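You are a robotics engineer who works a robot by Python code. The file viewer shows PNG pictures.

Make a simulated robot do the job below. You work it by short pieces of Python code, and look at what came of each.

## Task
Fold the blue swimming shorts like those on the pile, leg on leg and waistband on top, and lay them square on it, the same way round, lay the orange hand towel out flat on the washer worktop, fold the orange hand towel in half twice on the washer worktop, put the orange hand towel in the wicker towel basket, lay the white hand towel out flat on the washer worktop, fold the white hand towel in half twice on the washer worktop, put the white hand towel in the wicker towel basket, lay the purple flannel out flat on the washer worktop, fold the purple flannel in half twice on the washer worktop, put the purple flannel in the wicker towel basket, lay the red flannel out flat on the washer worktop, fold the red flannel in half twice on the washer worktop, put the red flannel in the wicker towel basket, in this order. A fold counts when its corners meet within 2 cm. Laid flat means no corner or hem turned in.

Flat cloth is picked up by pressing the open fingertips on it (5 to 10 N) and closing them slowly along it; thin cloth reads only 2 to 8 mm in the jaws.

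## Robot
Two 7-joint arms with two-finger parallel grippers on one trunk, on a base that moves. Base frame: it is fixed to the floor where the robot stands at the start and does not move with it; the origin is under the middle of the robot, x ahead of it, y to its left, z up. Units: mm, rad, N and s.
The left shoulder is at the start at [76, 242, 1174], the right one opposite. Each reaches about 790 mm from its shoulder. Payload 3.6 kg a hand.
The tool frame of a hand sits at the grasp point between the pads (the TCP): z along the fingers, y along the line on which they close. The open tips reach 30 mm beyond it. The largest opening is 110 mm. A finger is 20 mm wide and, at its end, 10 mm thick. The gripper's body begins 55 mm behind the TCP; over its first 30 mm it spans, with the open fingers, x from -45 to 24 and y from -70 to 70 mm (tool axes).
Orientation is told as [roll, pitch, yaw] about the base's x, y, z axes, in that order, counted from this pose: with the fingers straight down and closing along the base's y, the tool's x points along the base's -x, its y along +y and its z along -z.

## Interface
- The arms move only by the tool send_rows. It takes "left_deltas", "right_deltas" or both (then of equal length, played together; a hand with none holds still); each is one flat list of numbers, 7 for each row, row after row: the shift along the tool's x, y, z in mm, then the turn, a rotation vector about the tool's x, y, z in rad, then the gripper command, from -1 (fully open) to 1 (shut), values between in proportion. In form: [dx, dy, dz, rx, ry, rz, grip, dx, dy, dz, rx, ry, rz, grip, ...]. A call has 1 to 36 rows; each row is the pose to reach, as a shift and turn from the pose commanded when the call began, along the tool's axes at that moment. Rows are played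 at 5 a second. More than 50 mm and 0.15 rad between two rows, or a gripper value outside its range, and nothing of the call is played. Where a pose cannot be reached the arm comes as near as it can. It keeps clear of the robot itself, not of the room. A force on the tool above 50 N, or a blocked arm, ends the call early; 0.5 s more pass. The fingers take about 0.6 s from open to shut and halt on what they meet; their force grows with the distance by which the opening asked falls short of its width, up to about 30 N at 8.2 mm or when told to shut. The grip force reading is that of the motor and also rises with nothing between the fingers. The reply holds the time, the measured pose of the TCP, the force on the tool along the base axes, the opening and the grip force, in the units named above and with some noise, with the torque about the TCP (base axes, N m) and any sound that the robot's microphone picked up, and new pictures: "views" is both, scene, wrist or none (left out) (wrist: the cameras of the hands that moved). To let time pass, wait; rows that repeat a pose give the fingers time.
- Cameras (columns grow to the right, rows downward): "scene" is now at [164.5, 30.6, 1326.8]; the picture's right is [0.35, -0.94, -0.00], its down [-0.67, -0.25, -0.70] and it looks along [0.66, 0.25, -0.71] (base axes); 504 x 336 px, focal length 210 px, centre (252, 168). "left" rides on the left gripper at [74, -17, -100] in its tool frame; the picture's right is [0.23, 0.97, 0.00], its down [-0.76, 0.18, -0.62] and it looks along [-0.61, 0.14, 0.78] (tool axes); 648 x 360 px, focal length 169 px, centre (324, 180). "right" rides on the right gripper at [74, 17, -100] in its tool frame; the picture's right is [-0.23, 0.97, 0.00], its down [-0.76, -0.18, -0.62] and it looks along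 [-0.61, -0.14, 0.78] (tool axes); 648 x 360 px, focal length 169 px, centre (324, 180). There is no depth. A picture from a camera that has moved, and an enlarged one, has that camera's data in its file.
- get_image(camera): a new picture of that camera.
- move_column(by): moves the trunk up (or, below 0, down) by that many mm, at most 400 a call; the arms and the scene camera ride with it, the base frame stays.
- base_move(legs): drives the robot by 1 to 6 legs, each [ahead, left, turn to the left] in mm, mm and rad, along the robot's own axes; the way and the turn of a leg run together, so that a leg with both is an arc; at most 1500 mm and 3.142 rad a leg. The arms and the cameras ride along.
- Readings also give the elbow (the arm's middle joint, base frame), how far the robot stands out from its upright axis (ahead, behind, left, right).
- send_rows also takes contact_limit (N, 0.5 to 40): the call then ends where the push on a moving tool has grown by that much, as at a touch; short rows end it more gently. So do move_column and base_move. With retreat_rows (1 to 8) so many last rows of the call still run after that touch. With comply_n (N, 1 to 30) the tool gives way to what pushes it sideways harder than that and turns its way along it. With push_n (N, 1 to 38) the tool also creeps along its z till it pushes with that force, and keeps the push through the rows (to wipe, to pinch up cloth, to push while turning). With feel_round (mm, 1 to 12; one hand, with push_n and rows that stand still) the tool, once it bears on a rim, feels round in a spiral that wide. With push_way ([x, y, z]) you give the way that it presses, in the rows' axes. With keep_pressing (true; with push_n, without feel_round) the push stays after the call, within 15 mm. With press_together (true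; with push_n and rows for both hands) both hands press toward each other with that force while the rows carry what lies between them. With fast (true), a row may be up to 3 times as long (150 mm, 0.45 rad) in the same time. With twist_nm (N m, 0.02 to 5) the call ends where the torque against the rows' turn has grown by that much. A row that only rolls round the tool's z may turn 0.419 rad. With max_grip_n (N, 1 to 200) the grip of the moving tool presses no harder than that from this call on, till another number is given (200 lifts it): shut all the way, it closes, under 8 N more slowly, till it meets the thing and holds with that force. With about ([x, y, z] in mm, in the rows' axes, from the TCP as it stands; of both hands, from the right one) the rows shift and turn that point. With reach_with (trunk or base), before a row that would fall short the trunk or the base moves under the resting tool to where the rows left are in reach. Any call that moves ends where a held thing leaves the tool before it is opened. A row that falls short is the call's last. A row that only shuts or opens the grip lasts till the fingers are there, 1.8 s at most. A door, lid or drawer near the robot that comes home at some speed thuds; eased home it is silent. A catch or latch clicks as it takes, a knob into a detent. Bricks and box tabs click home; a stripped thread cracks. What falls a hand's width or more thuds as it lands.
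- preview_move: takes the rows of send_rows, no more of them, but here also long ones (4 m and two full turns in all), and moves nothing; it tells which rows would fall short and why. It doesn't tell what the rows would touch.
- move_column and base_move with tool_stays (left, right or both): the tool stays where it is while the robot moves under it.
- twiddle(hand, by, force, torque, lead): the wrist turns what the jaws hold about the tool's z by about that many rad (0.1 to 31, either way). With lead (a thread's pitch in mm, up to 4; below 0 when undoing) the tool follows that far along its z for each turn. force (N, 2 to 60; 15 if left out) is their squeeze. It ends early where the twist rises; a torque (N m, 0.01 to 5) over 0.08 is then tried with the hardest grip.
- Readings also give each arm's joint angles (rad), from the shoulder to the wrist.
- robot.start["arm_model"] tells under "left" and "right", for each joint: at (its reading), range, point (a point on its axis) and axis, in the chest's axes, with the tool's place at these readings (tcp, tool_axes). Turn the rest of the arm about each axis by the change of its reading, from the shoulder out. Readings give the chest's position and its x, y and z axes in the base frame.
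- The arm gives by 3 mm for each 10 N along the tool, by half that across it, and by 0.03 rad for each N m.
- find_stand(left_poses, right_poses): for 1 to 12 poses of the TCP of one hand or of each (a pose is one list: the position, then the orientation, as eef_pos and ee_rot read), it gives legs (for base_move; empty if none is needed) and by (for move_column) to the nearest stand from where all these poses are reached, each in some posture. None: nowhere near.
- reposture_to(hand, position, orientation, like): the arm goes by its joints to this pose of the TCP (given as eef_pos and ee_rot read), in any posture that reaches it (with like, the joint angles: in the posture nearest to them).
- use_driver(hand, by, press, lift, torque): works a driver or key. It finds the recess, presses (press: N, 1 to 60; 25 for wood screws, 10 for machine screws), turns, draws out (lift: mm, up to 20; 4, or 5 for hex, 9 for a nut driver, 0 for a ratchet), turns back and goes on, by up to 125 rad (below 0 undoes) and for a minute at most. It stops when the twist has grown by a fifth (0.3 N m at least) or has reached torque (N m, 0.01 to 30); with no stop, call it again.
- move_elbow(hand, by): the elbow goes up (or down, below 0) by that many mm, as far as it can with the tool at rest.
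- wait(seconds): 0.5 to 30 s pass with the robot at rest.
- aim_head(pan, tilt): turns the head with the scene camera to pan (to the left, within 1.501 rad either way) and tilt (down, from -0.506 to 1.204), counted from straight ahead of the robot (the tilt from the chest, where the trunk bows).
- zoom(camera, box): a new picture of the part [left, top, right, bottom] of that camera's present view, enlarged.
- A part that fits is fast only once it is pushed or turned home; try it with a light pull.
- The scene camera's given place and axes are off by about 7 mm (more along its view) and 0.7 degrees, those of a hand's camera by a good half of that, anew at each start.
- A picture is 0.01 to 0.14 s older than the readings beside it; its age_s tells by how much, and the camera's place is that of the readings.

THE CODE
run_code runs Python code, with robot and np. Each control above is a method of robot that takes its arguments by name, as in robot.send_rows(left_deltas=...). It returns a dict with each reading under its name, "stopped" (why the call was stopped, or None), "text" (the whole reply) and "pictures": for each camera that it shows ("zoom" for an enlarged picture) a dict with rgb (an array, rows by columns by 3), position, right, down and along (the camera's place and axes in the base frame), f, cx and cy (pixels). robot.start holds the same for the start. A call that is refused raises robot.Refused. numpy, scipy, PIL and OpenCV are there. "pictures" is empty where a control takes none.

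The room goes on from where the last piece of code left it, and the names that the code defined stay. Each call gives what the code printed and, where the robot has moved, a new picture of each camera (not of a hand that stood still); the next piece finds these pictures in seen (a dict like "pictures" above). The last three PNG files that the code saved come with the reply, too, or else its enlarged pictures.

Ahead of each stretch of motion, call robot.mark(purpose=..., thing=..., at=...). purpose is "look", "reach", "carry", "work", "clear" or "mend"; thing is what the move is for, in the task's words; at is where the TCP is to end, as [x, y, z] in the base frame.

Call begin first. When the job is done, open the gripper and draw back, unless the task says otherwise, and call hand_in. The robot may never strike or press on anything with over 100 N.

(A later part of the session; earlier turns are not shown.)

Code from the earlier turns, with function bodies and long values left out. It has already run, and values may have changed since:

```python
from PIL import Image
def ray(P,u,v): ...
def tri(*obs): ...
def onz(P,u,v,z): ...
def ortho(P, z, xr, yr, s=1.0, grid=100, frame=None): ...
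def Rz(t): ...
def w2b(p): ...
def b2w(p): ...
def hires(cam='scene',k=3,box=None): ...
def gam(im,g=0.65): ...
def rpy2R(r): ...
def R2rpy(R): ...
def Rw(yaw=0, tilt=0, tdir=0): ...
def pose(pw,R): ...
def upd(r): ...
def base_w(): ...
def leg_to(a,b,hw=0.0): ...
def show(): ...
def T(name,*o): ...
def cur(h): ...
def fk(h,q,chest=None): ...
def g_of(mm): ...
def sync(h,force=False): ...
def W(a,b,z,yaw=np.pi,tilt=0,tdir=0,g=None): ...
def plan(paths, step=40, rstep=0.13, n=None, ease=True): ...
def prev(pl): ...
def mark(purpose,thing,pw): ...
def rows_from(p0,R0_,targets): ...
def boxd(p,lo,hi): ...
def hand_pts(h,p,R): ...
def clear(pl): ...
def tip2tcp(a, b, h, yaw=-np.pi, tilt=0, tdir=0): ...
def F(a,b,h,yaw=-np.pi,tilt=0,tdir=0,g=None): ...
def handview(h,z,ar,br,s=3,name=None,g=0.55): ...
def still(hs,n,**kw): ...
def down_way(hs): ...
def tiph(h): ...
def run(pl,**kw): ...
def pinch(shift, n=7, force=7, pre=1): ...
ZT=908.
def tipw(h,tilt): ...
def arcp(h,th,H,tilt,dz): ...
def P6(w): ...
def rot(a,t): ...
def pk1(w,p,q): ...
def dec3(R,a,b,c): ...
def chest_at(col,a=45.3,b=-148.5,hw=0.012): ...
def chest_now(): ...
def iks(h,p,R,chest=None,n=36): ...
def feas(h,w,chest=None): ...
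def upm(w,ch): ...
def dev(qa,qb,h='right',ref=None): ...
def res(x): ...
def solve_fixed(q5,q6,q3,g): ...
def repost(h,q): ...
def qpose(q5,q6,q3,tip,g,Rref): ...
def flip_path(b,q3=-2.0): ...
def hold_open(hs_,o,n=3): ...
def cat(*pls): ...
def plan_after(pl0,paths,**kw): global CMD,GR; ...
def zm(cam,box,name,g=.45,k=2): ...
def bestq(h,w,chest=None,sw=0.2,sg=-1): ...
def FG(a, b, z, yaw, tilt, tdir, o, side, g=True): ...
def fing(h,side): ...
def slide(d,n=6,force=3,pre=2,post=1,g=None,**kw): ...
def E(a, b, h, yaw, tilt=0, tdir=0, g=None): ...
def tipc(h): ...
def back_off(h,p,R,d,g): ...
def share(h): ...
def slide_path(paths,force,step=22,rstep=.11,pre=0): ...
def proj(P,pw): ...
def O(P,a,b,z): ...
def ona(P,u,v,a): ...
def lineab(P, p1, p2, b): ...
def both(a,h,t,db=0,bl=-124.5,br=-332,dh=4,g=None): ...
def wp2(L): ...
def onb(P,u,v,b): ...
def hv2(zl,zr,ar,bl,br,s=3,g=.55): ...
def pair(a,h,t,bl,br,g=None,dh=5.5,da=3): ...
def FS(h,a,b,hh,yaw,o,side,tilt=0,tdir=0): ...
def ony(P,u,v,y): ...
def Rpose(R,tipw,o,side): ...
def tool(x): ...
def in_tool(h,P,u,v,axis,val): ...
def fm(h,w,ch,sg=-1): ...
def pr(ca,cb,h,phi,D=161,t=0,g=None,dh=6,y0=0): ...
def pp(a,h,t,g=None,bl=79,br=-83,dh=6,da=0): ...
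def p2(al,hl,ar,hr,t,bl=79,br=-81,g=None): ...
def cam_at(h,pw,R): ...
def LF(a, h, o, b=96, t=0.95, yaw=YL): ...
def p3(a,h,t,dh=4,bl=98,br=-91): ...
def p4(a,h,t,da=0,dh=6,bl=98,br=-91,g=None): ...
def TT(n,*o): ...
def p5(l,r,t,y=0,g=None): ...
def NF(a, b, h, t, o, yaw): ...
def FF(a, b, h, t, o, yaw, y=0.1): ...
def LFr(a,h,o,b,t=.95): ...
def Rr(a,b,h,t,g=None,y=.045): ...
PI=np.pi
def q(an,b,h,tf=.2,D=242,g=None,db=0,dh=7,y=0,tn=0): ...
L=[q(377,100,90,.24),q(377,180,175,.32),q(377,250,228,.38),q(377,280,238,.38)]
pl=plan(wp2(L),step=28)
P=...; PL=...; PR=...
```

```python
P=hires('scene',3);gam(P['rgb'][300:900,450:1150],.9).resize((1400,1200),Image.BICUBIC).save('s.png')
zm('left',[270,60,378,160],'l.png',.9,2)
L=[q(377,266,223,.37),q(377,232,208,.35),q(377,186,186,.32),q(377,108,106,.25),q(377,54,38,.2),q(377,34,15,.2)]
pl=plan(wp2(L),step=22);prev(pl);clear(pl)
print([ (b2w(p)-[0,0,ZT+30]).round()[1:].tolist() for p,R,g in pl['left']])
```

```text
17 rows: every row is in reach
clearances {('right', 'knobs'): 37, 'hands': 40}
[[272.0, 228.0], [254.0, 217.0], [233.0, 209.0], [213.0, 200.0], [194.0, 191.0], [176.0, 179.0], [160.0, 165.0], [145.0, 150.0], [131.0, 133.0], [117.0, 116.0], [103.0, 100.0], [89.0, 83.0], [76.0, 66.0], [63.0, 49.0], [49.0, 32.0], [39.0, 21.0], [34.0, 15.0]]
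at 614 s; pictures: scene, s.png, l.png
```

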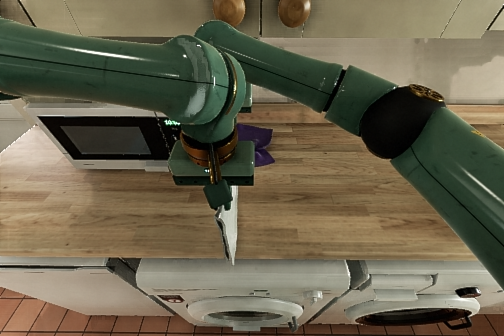

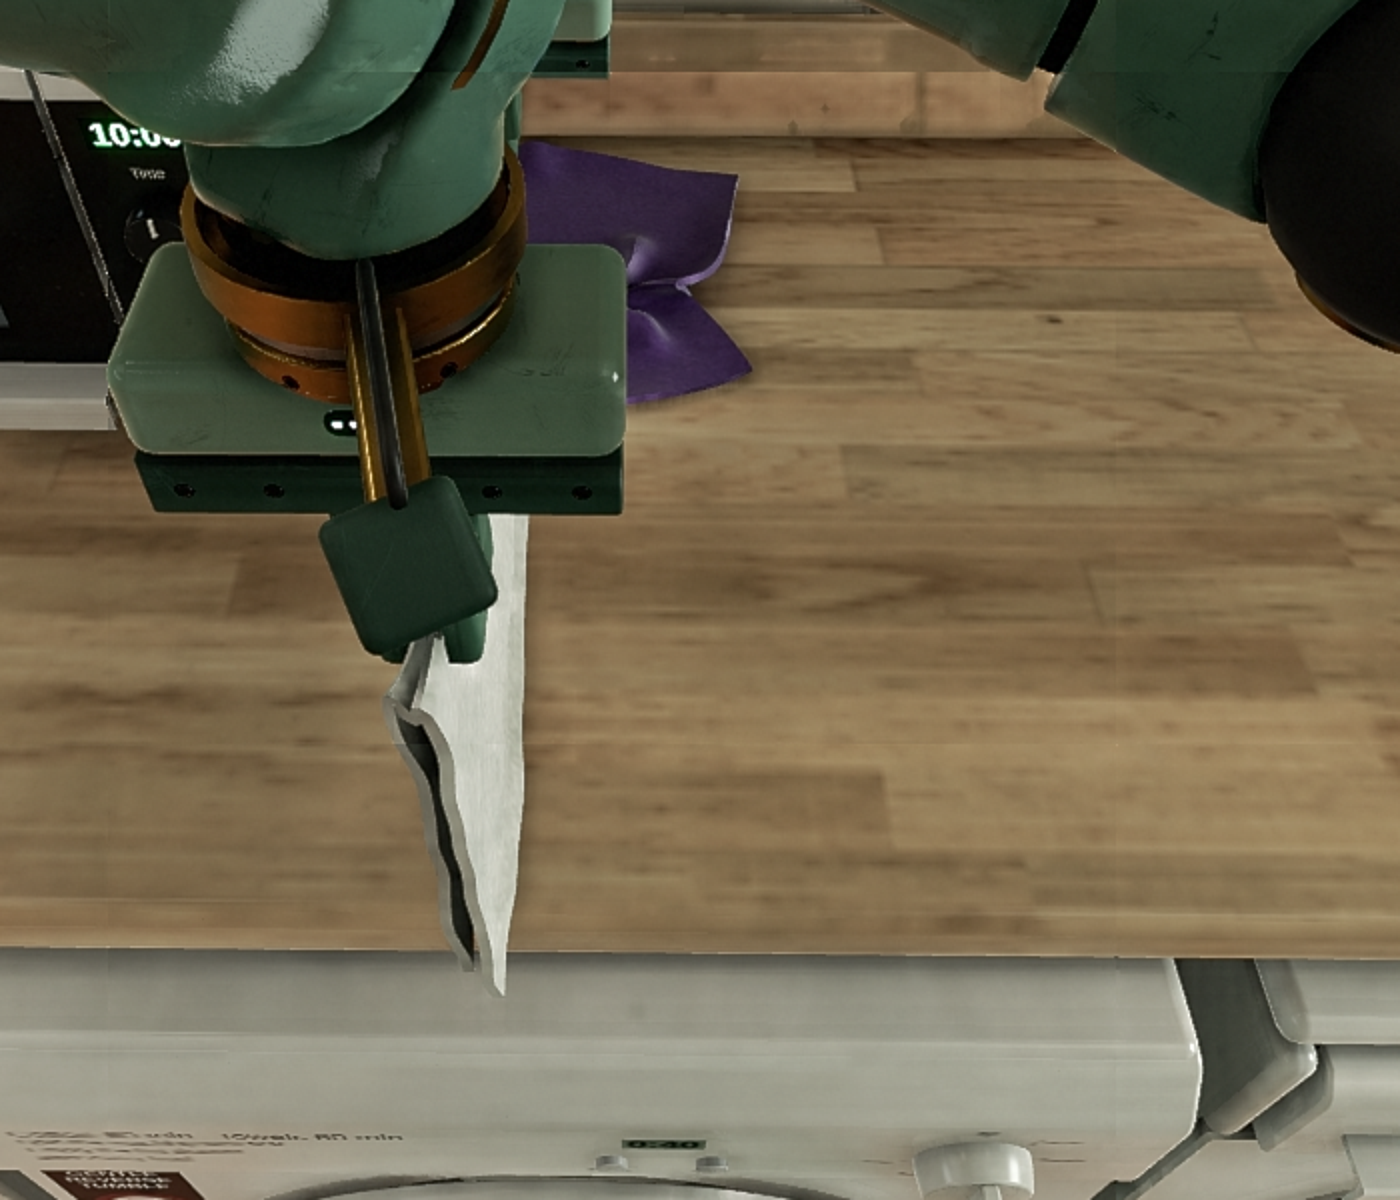

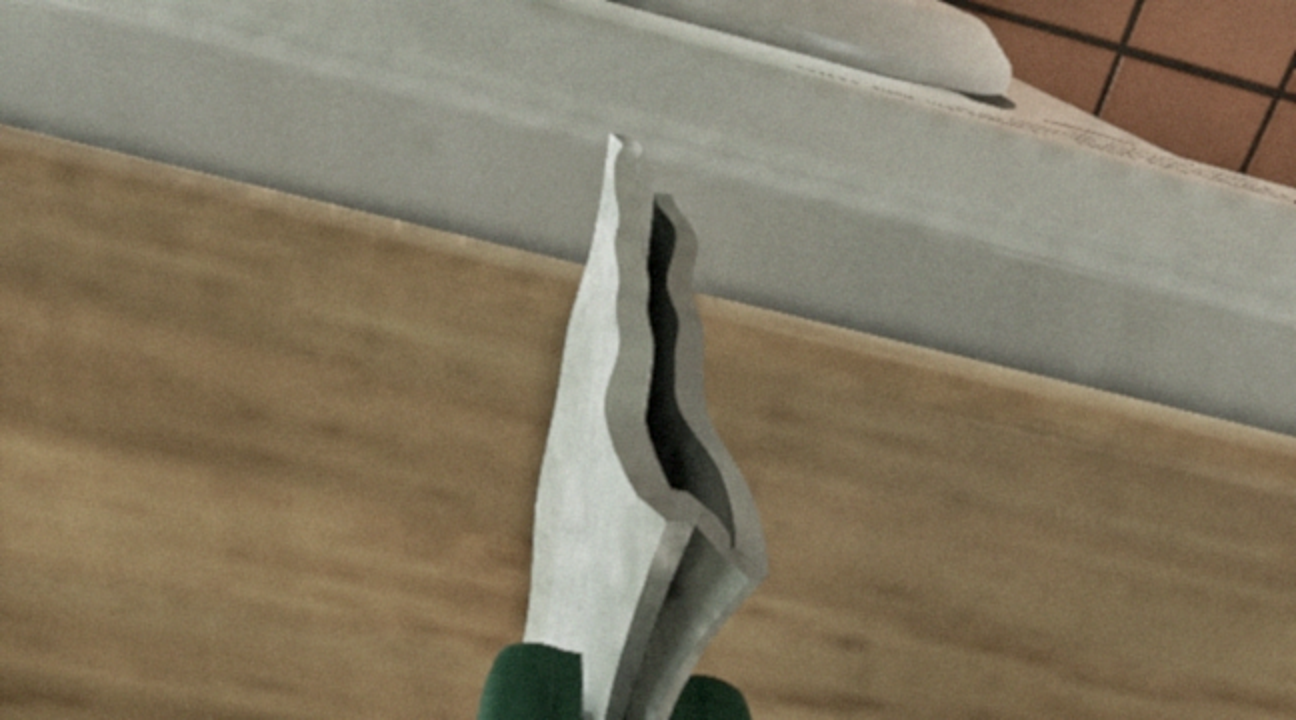

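```python
mark('work','white hand towel',[377,34,ZT+45])
run(pl);show();print(tipc('left'),tipc('right'))
P=hires('scene',3)
gam(ortho(P,ZT+6,(300,700),(-20,380),3,grid=50,frame=w2b),.9).save('o.png')
PL=hires('left',2);PR=hires('right',2)
gam(PL['rgb'],.9).save('l.png');gam(PR['rgb'],.9).save('r.png')
```

```text
t 618.2 stopped None base [ 4.21160e+01  2.25354e+02 -1.00000e-03] chest [  66.  226. 1305.] pitch 0.063 travel [-420.0, 343.0]
left [377.3  35.3 953.3] z [ 0.  0. -1.] y [-0.  1.  0.] F [2.5 0.  0.7] open 8.0 gf 13.5 elb [ 338.  316. 1198.] q [1.253, -0.414, -1.724, 1.068, 1.775, -1.696, 2.051]
right [612.8  35.1 959.5] z [ 0.2   0.   -0.98] y [-0.  1.  0.] F [-1.4  0.3  1.1] open 9.1 gf 25.4 elb [ 348. -141. 1189.] q [1.199, 0.506, -1.361, 1.281, 1.529, -1.557, 1.241]
[377.4  35.4  15.3] [618.9  35.2  22.1]
at 619 s; pictures: scene, right, left, o.png, l.png, r.png
```

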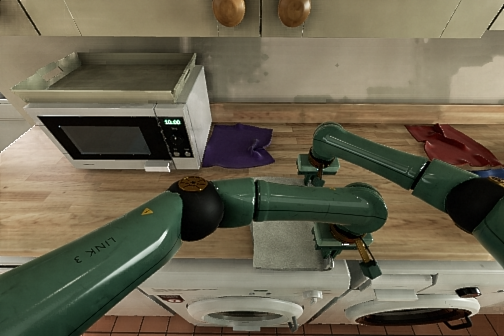

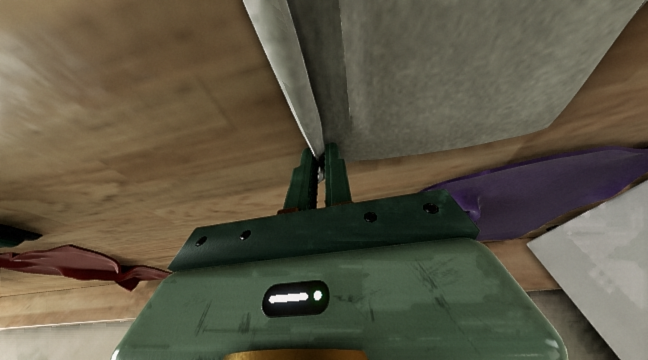

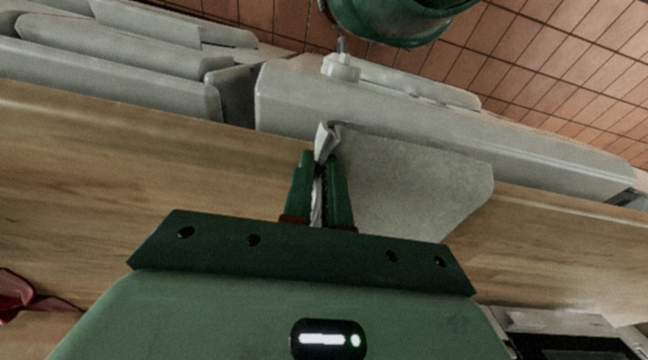

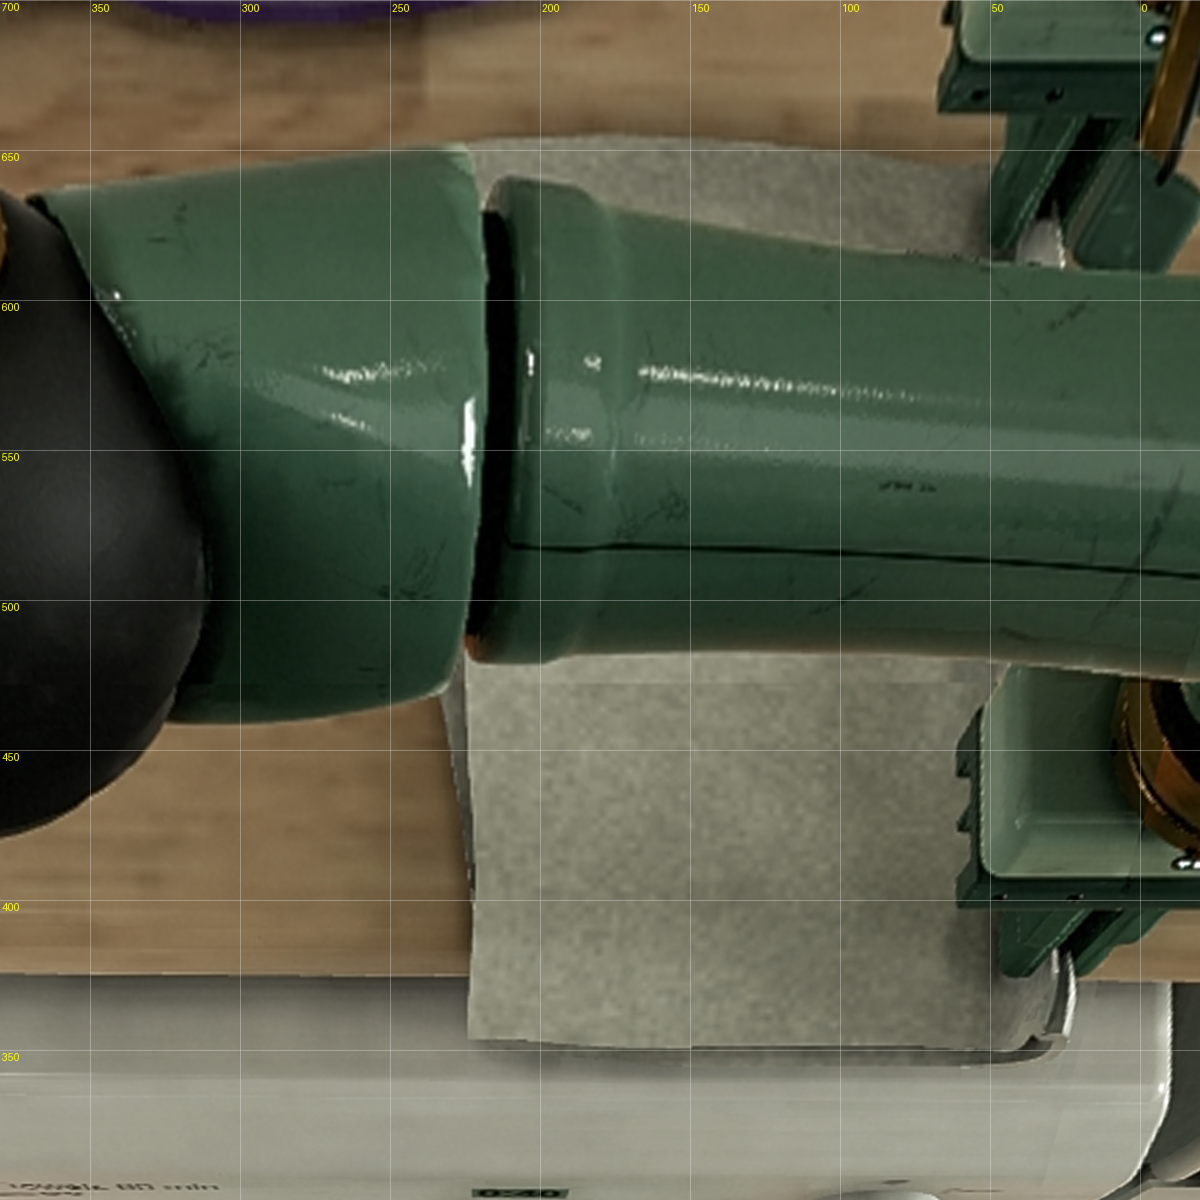

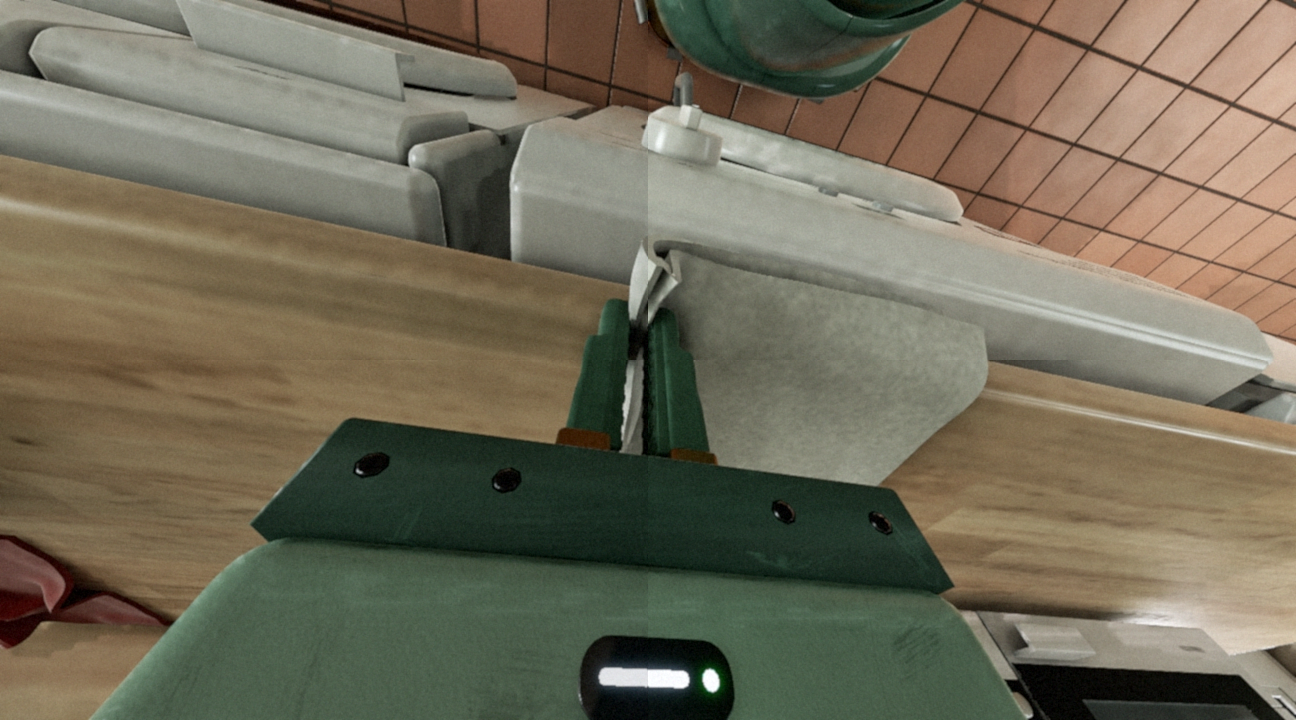

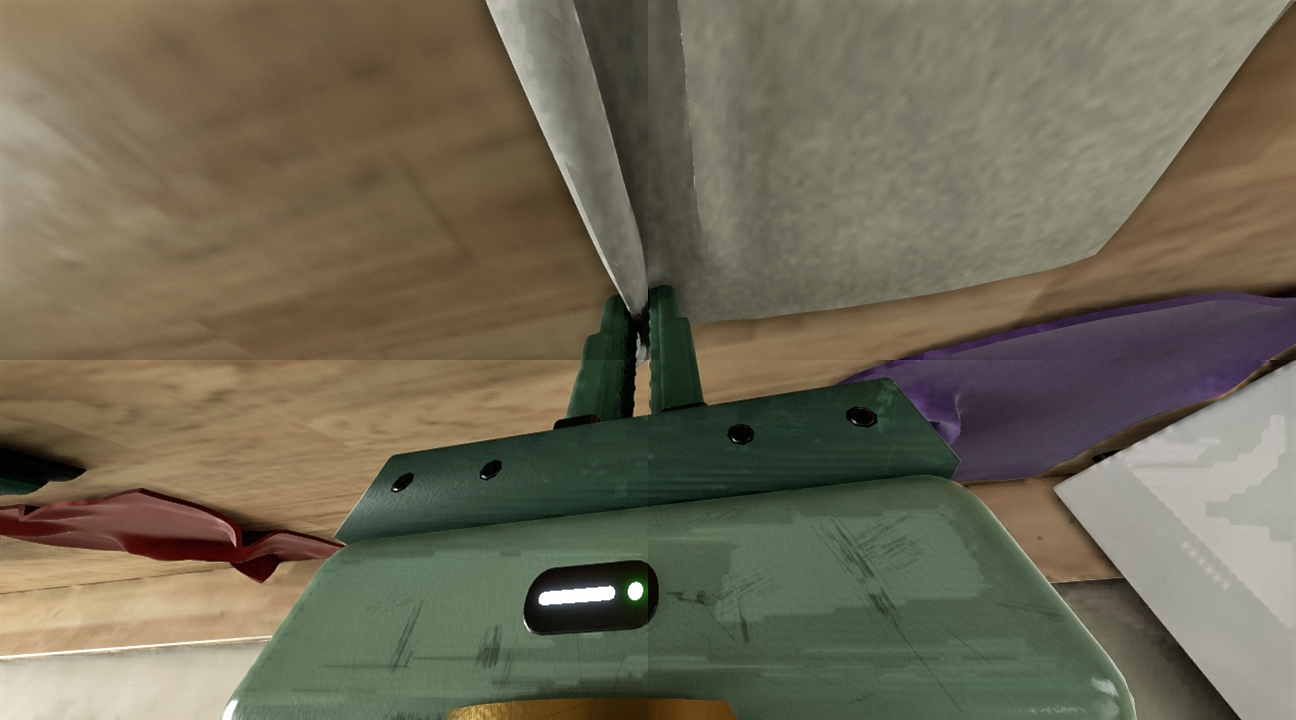

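```python
zm('left',[430,130,538,190],'l.png',.7,2);zm('right',[480,20,648,140],'r.png',.8,2)
gam(ortho(PR,ZT+12,(480,700),(0,280),4,grid=20,frame=w2b),.9).save('o.png')
```

```text
at 619 s; pictures: l.png, r.png, o.png
```

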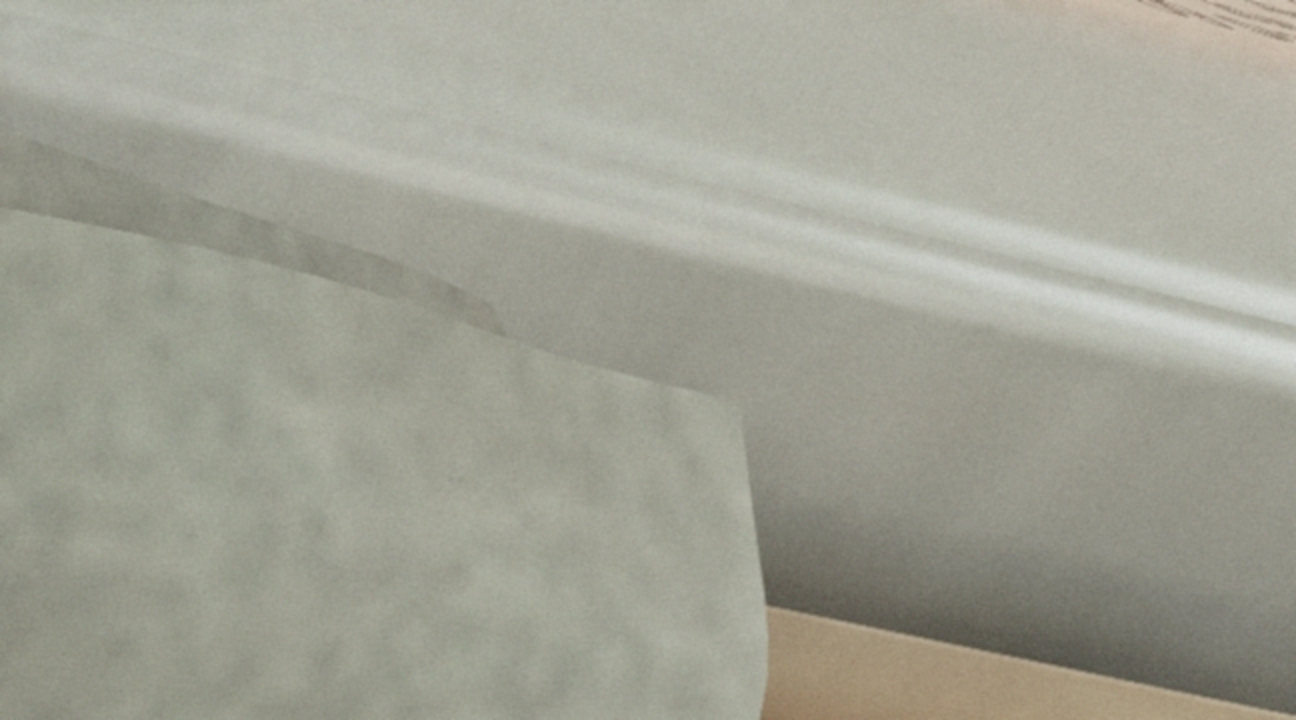

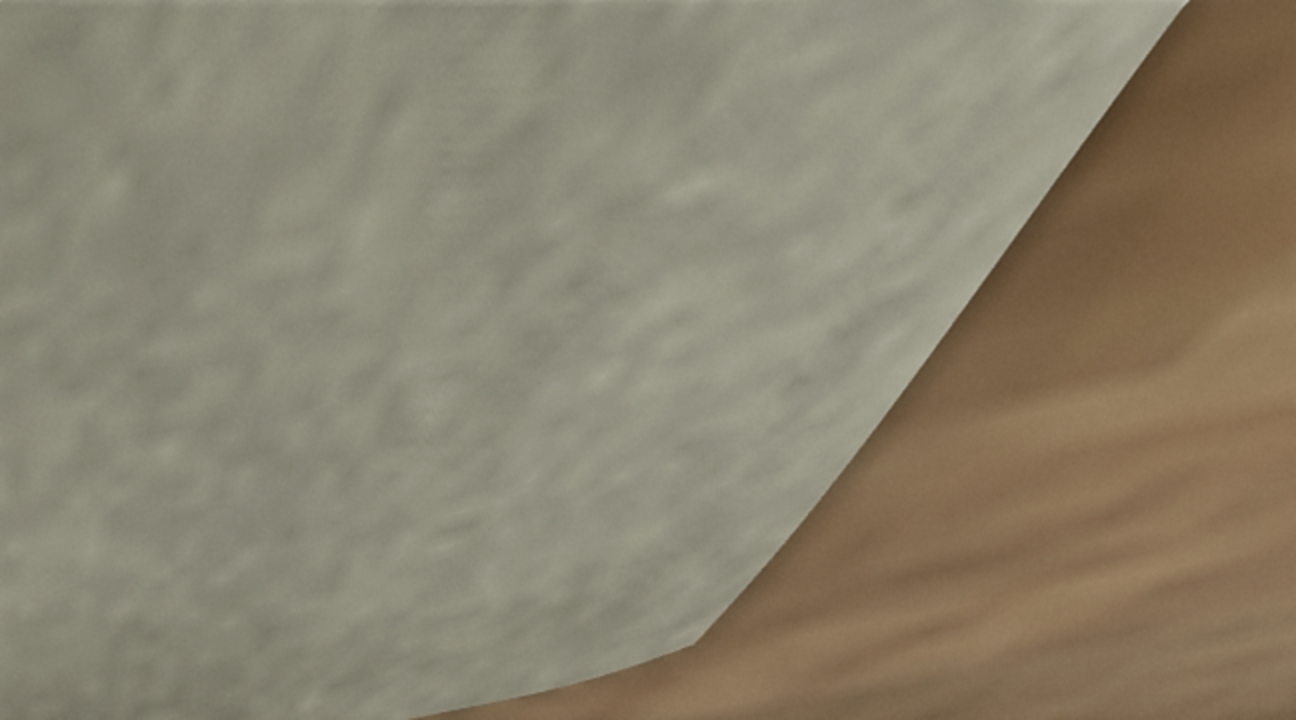

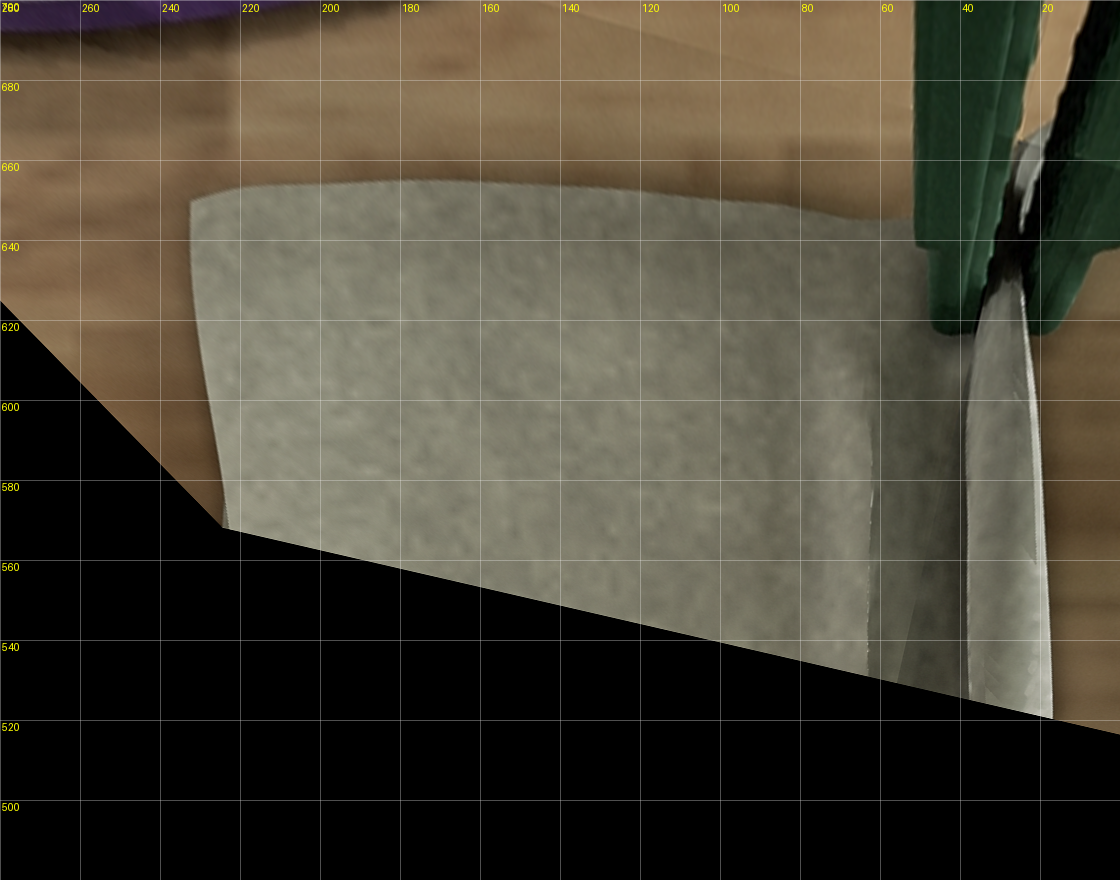

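```python
L=[q(377,24,16,.2,g=30),q(377,14,24,.2,g=46),q(374,10,75,.25,D=235,g=56)]
pl=plan(wp2(L),step=14)
mark('clear','white hand towel',[374,10,ZT+105])
prev(pl);clear(pl)
L=[q(377,24,16,.2,g=30),q(377,15,24,.2,g=46),q(372,34,80,.25,D=235,g=56)]
pl=plan(wp2(L),step=16)
if prev(pl) and clear(pl):
    run(pl);show();print(tipc('left'),tipc('right'))
    P=hires('scene',3)
    gam(ortho(P,ZT+6,(300,700),(-60,340),3,grid=50,frame=w2b),.9).save('o.png')
    PL=hires('left',2);PR=hires('right',2)
    gam(PL['rgb'],.9).save('l.png');gam(PR['rgb'],.9).save('r.png')
```

```text
7 rows: left hand would fall short: row 1, 2, 3, 4, 5, 6, 7 (row 1: joint 2 at its end (1 is at the shoulder); short by 6.0 mm and 0.0 rad; no clear posture reaches the last pose from here; it does with the base -71.0 mm ahead and -71.0 to the left; it does with the tool turned by [-0.244, -0.07, 0.0] rad about the base axes; with reach_with the robot looks for a place from which the rows are in reach)
clearances {'hands': 46}
7 rows: left hand would fall short: row 1, 2, 3, 4, 5 (row 1: joint 2 at its end (1 is at the shoulder); short by 7.0 mm and 0.0 rad; another posture of the arm reaches the last pose; with reach_with the robot looks for a place from which the rows are in reach)
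at 619 s; pictures: scene
```

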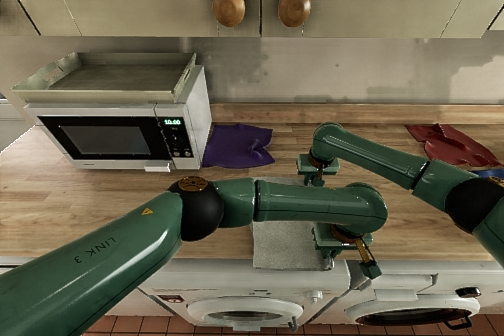

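```python
L=[(E(377,25,16,0,.07,-PI/2,30),E(619,24,23,-2*PI,.2,0,30)),(E(377,18,25,0,.12,-PI/2,44),E(619,15,31,-2*PI,.2,0,46)),(E(368,45,80,-.1,.08,-PI/2,56),E(603,25,87,-2*PI+.1,.25,0,56))]
pl=plan(wp2(L),step=16)
if prev(pl) and clear(pl):
    run(pl);show();print(tipc('left'),tipc('right'))
    P=hires('scene',3)
    gam(ortho(P,ZT+6,(300,700),(-60,340),3,grid=50,frame=w2b),.9).save('o.png')
    PL=hires('left',2);PR=hires('right',2)
    gam(PL['rgb'],.9).save('l.png');gam(PR['rgb'],.9).save('r.png')
```

```text
7 rows: every row is in reach
clearances {'hands': 45}
t 620.5 stopped None base [ 4.21160e+01  2.25354e+02 -1.00000e-03] chest [  65.  226. 1306.] pitch 0.063 travel [-420.0, 343.0]
left [ 367.8   48.5 1018. ] z [ 0.   -0.08 -1.  ] y [ 0.1   0.99 -0.08] F [ 0.3 -0.4  0.1] open 56.3 gf 0.1 elb [ 366.  353. 1229.] q [1.377, -0.284, -1.644, 1.368, 1.854, -1.735, 2.101]
right [ 595.4   26.3 1024.1] z [ 0.24 -0.   -0.97] y [-0.1   1.   -0.03] F [0.5 0.  0.5] open 55.1 gf 0.0 elb [ 341. -175. 1218.] q [1.281, 0.625, -1.347, 1.522, 1.609, -1.693, 1.3]
[367.9  46.1  80.1] [602.7  26.3  87. ]
at 621 s; pictures: scene, right, left, o.png, l.png, r.png
```

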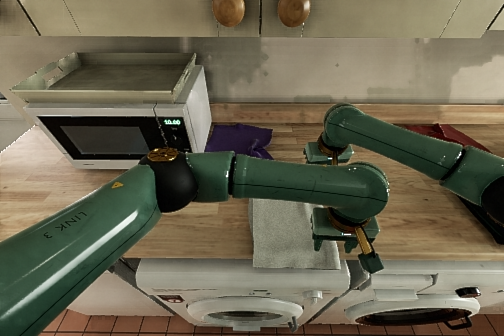

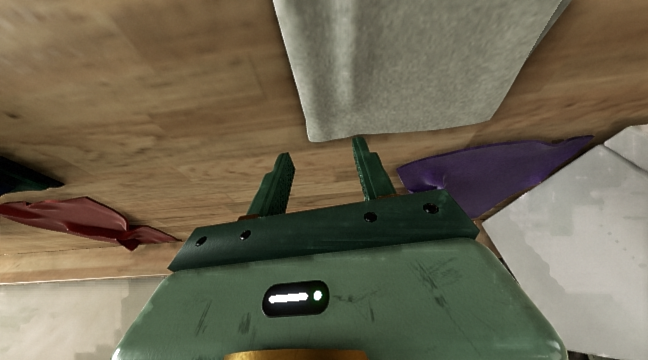

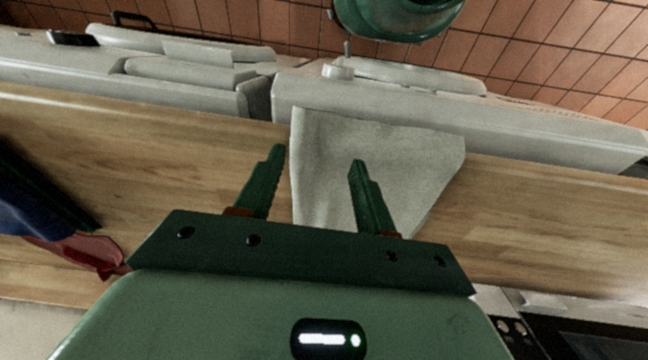

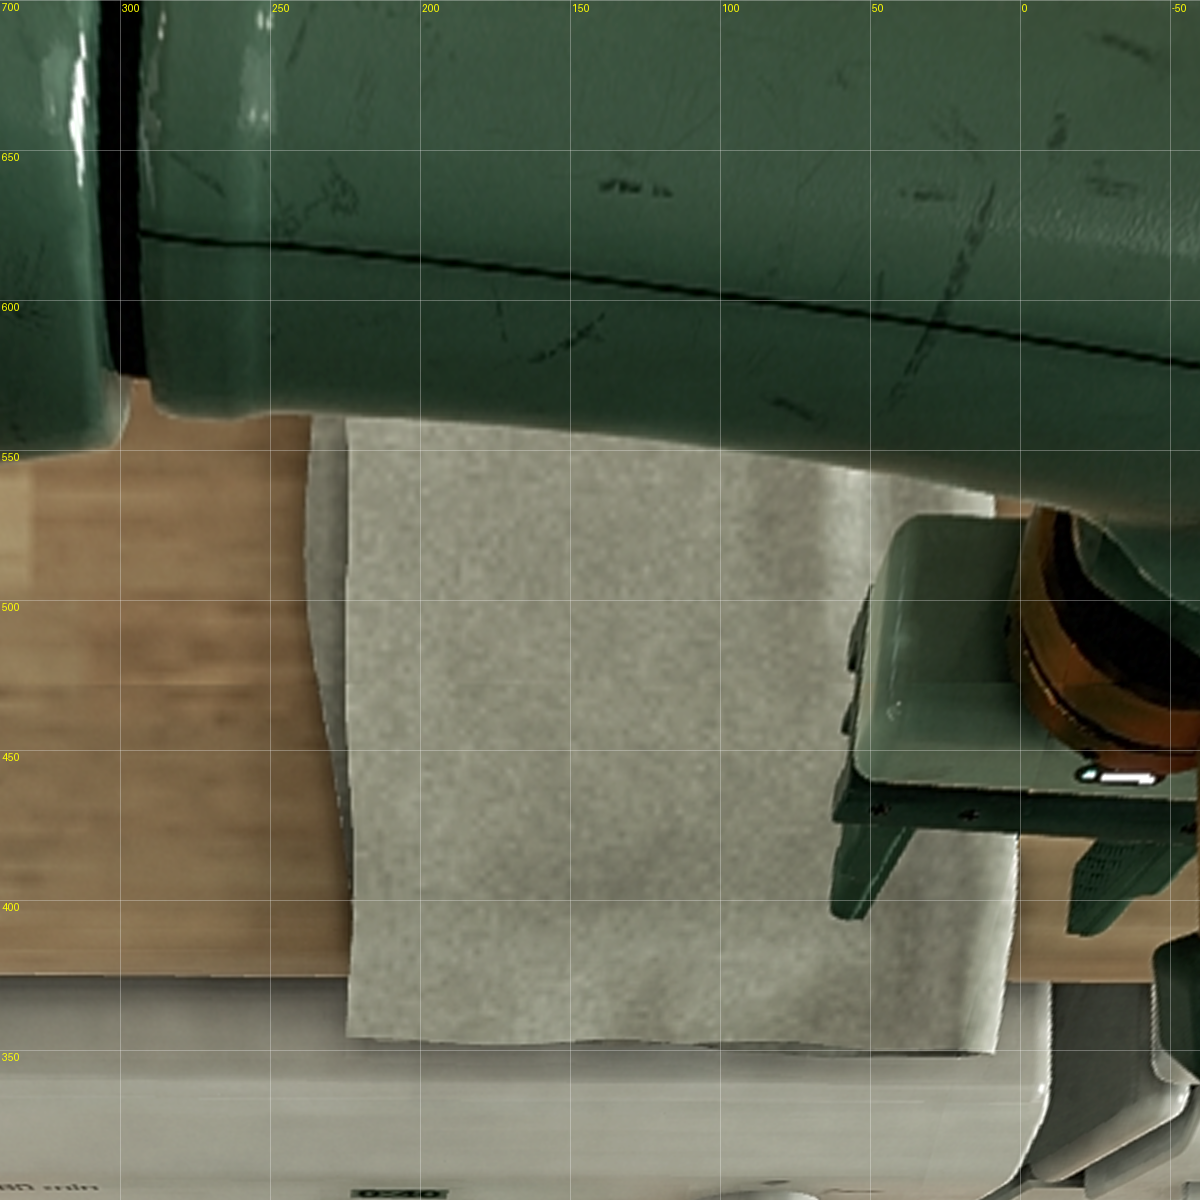

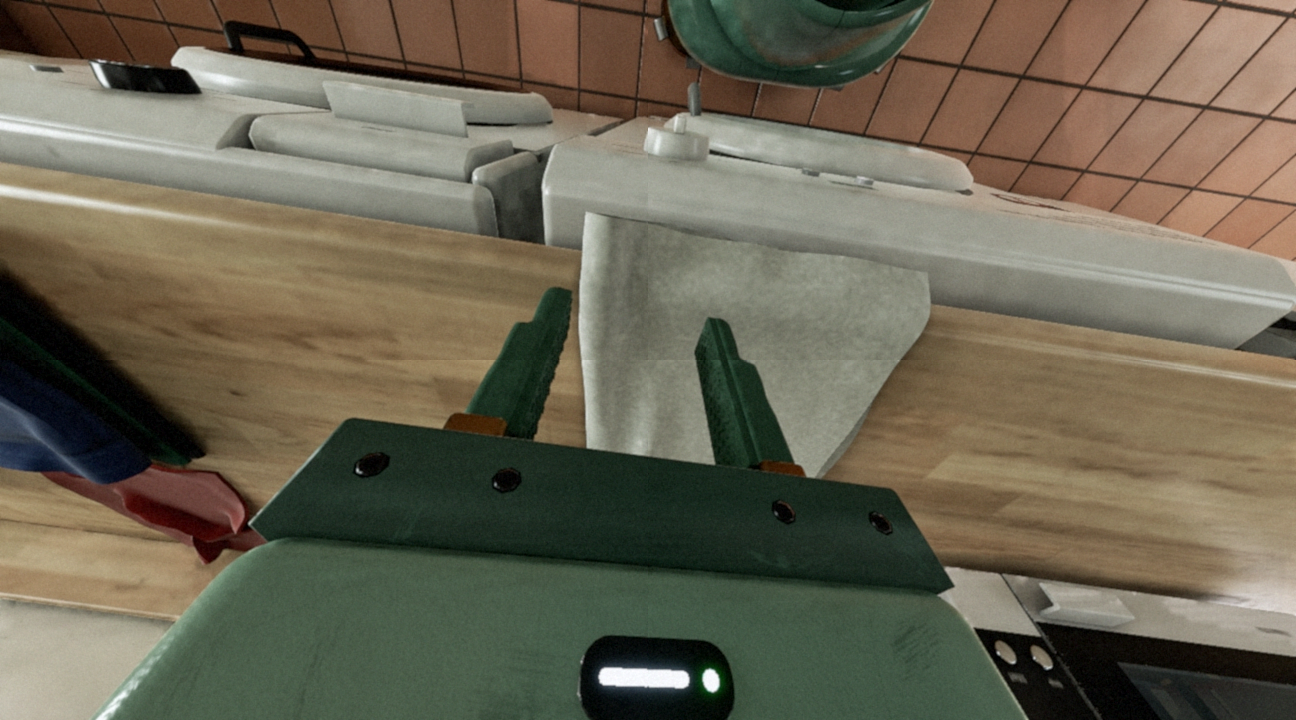

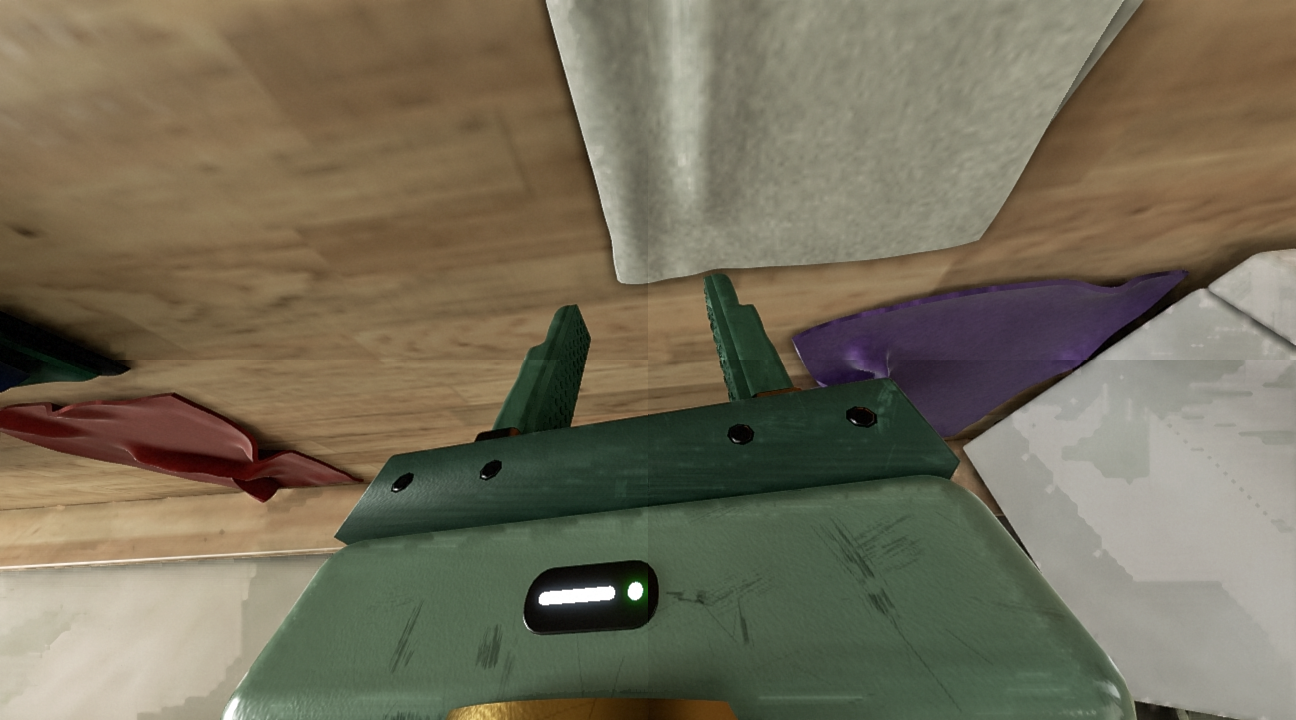

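```python
mark('reach','white hand towel',[350,208,ZT+20])
r=upd(robot.base_move(legs=[leg_to(42,116,0.003)],tool_stays='both'));print(r['stopped'])
r=upd(robot.move_column(by=120));print(r['stopped'])
sync('left',True);sync('right',True);show();print(tipc('left'),tipc('right'))
P=hires('scene',3)
gam(ortho(P,ZT+6,(300,700),(-60,340),3,grid=50,frame=w2b),.9).save('o.png')
PL=hires('left',2);PR=hires('right',2)
gam(ortho(PR,ZT+12,(450,700),(-40,280),4,grid=20,frame=w2b),.9).save('r.png')
gam(ortho(PL,ZT+12,(320,570),(-40,280),4,grid=20,frame=w2b),.9).save('l.png')
```

```text
None
None
t 626.0 stopped None base [4.39750e+01 1.14373e+02 4.00000e-03] chest [  50.  116. 1426.] pitch 0.018 travel [-539.0, 224.0]
left [ 368.5   48.  1137.6] z [-0.   -0.08 -1.  ] y [ 0.09  0.99 -0.08] F [ 0.4 -0.1  0.3] open 56.3 gf 0.0 elb [ 380.  336. 1422.] q [1.606, 0.016, -1.904, 1.742, 1.906, -1.372, 2.023]
right [ 596.8   25.2 1143.2] z [ 0.24 -0.   -0.97] y [-0.1   0.99 -0.03] F [1.1 0.3 0.6] open 55.1 gf 0.1 elb [ 360. -193. 1324.] q [1.223, 0.311, -1.304, 1.309, 1.548, -1.78, 1.403]
[368.5  45.6 199.7] [604.2  25.2 206.1]
at 626 s; pictures: scene, right, left, o.png, r.png, l.png
```

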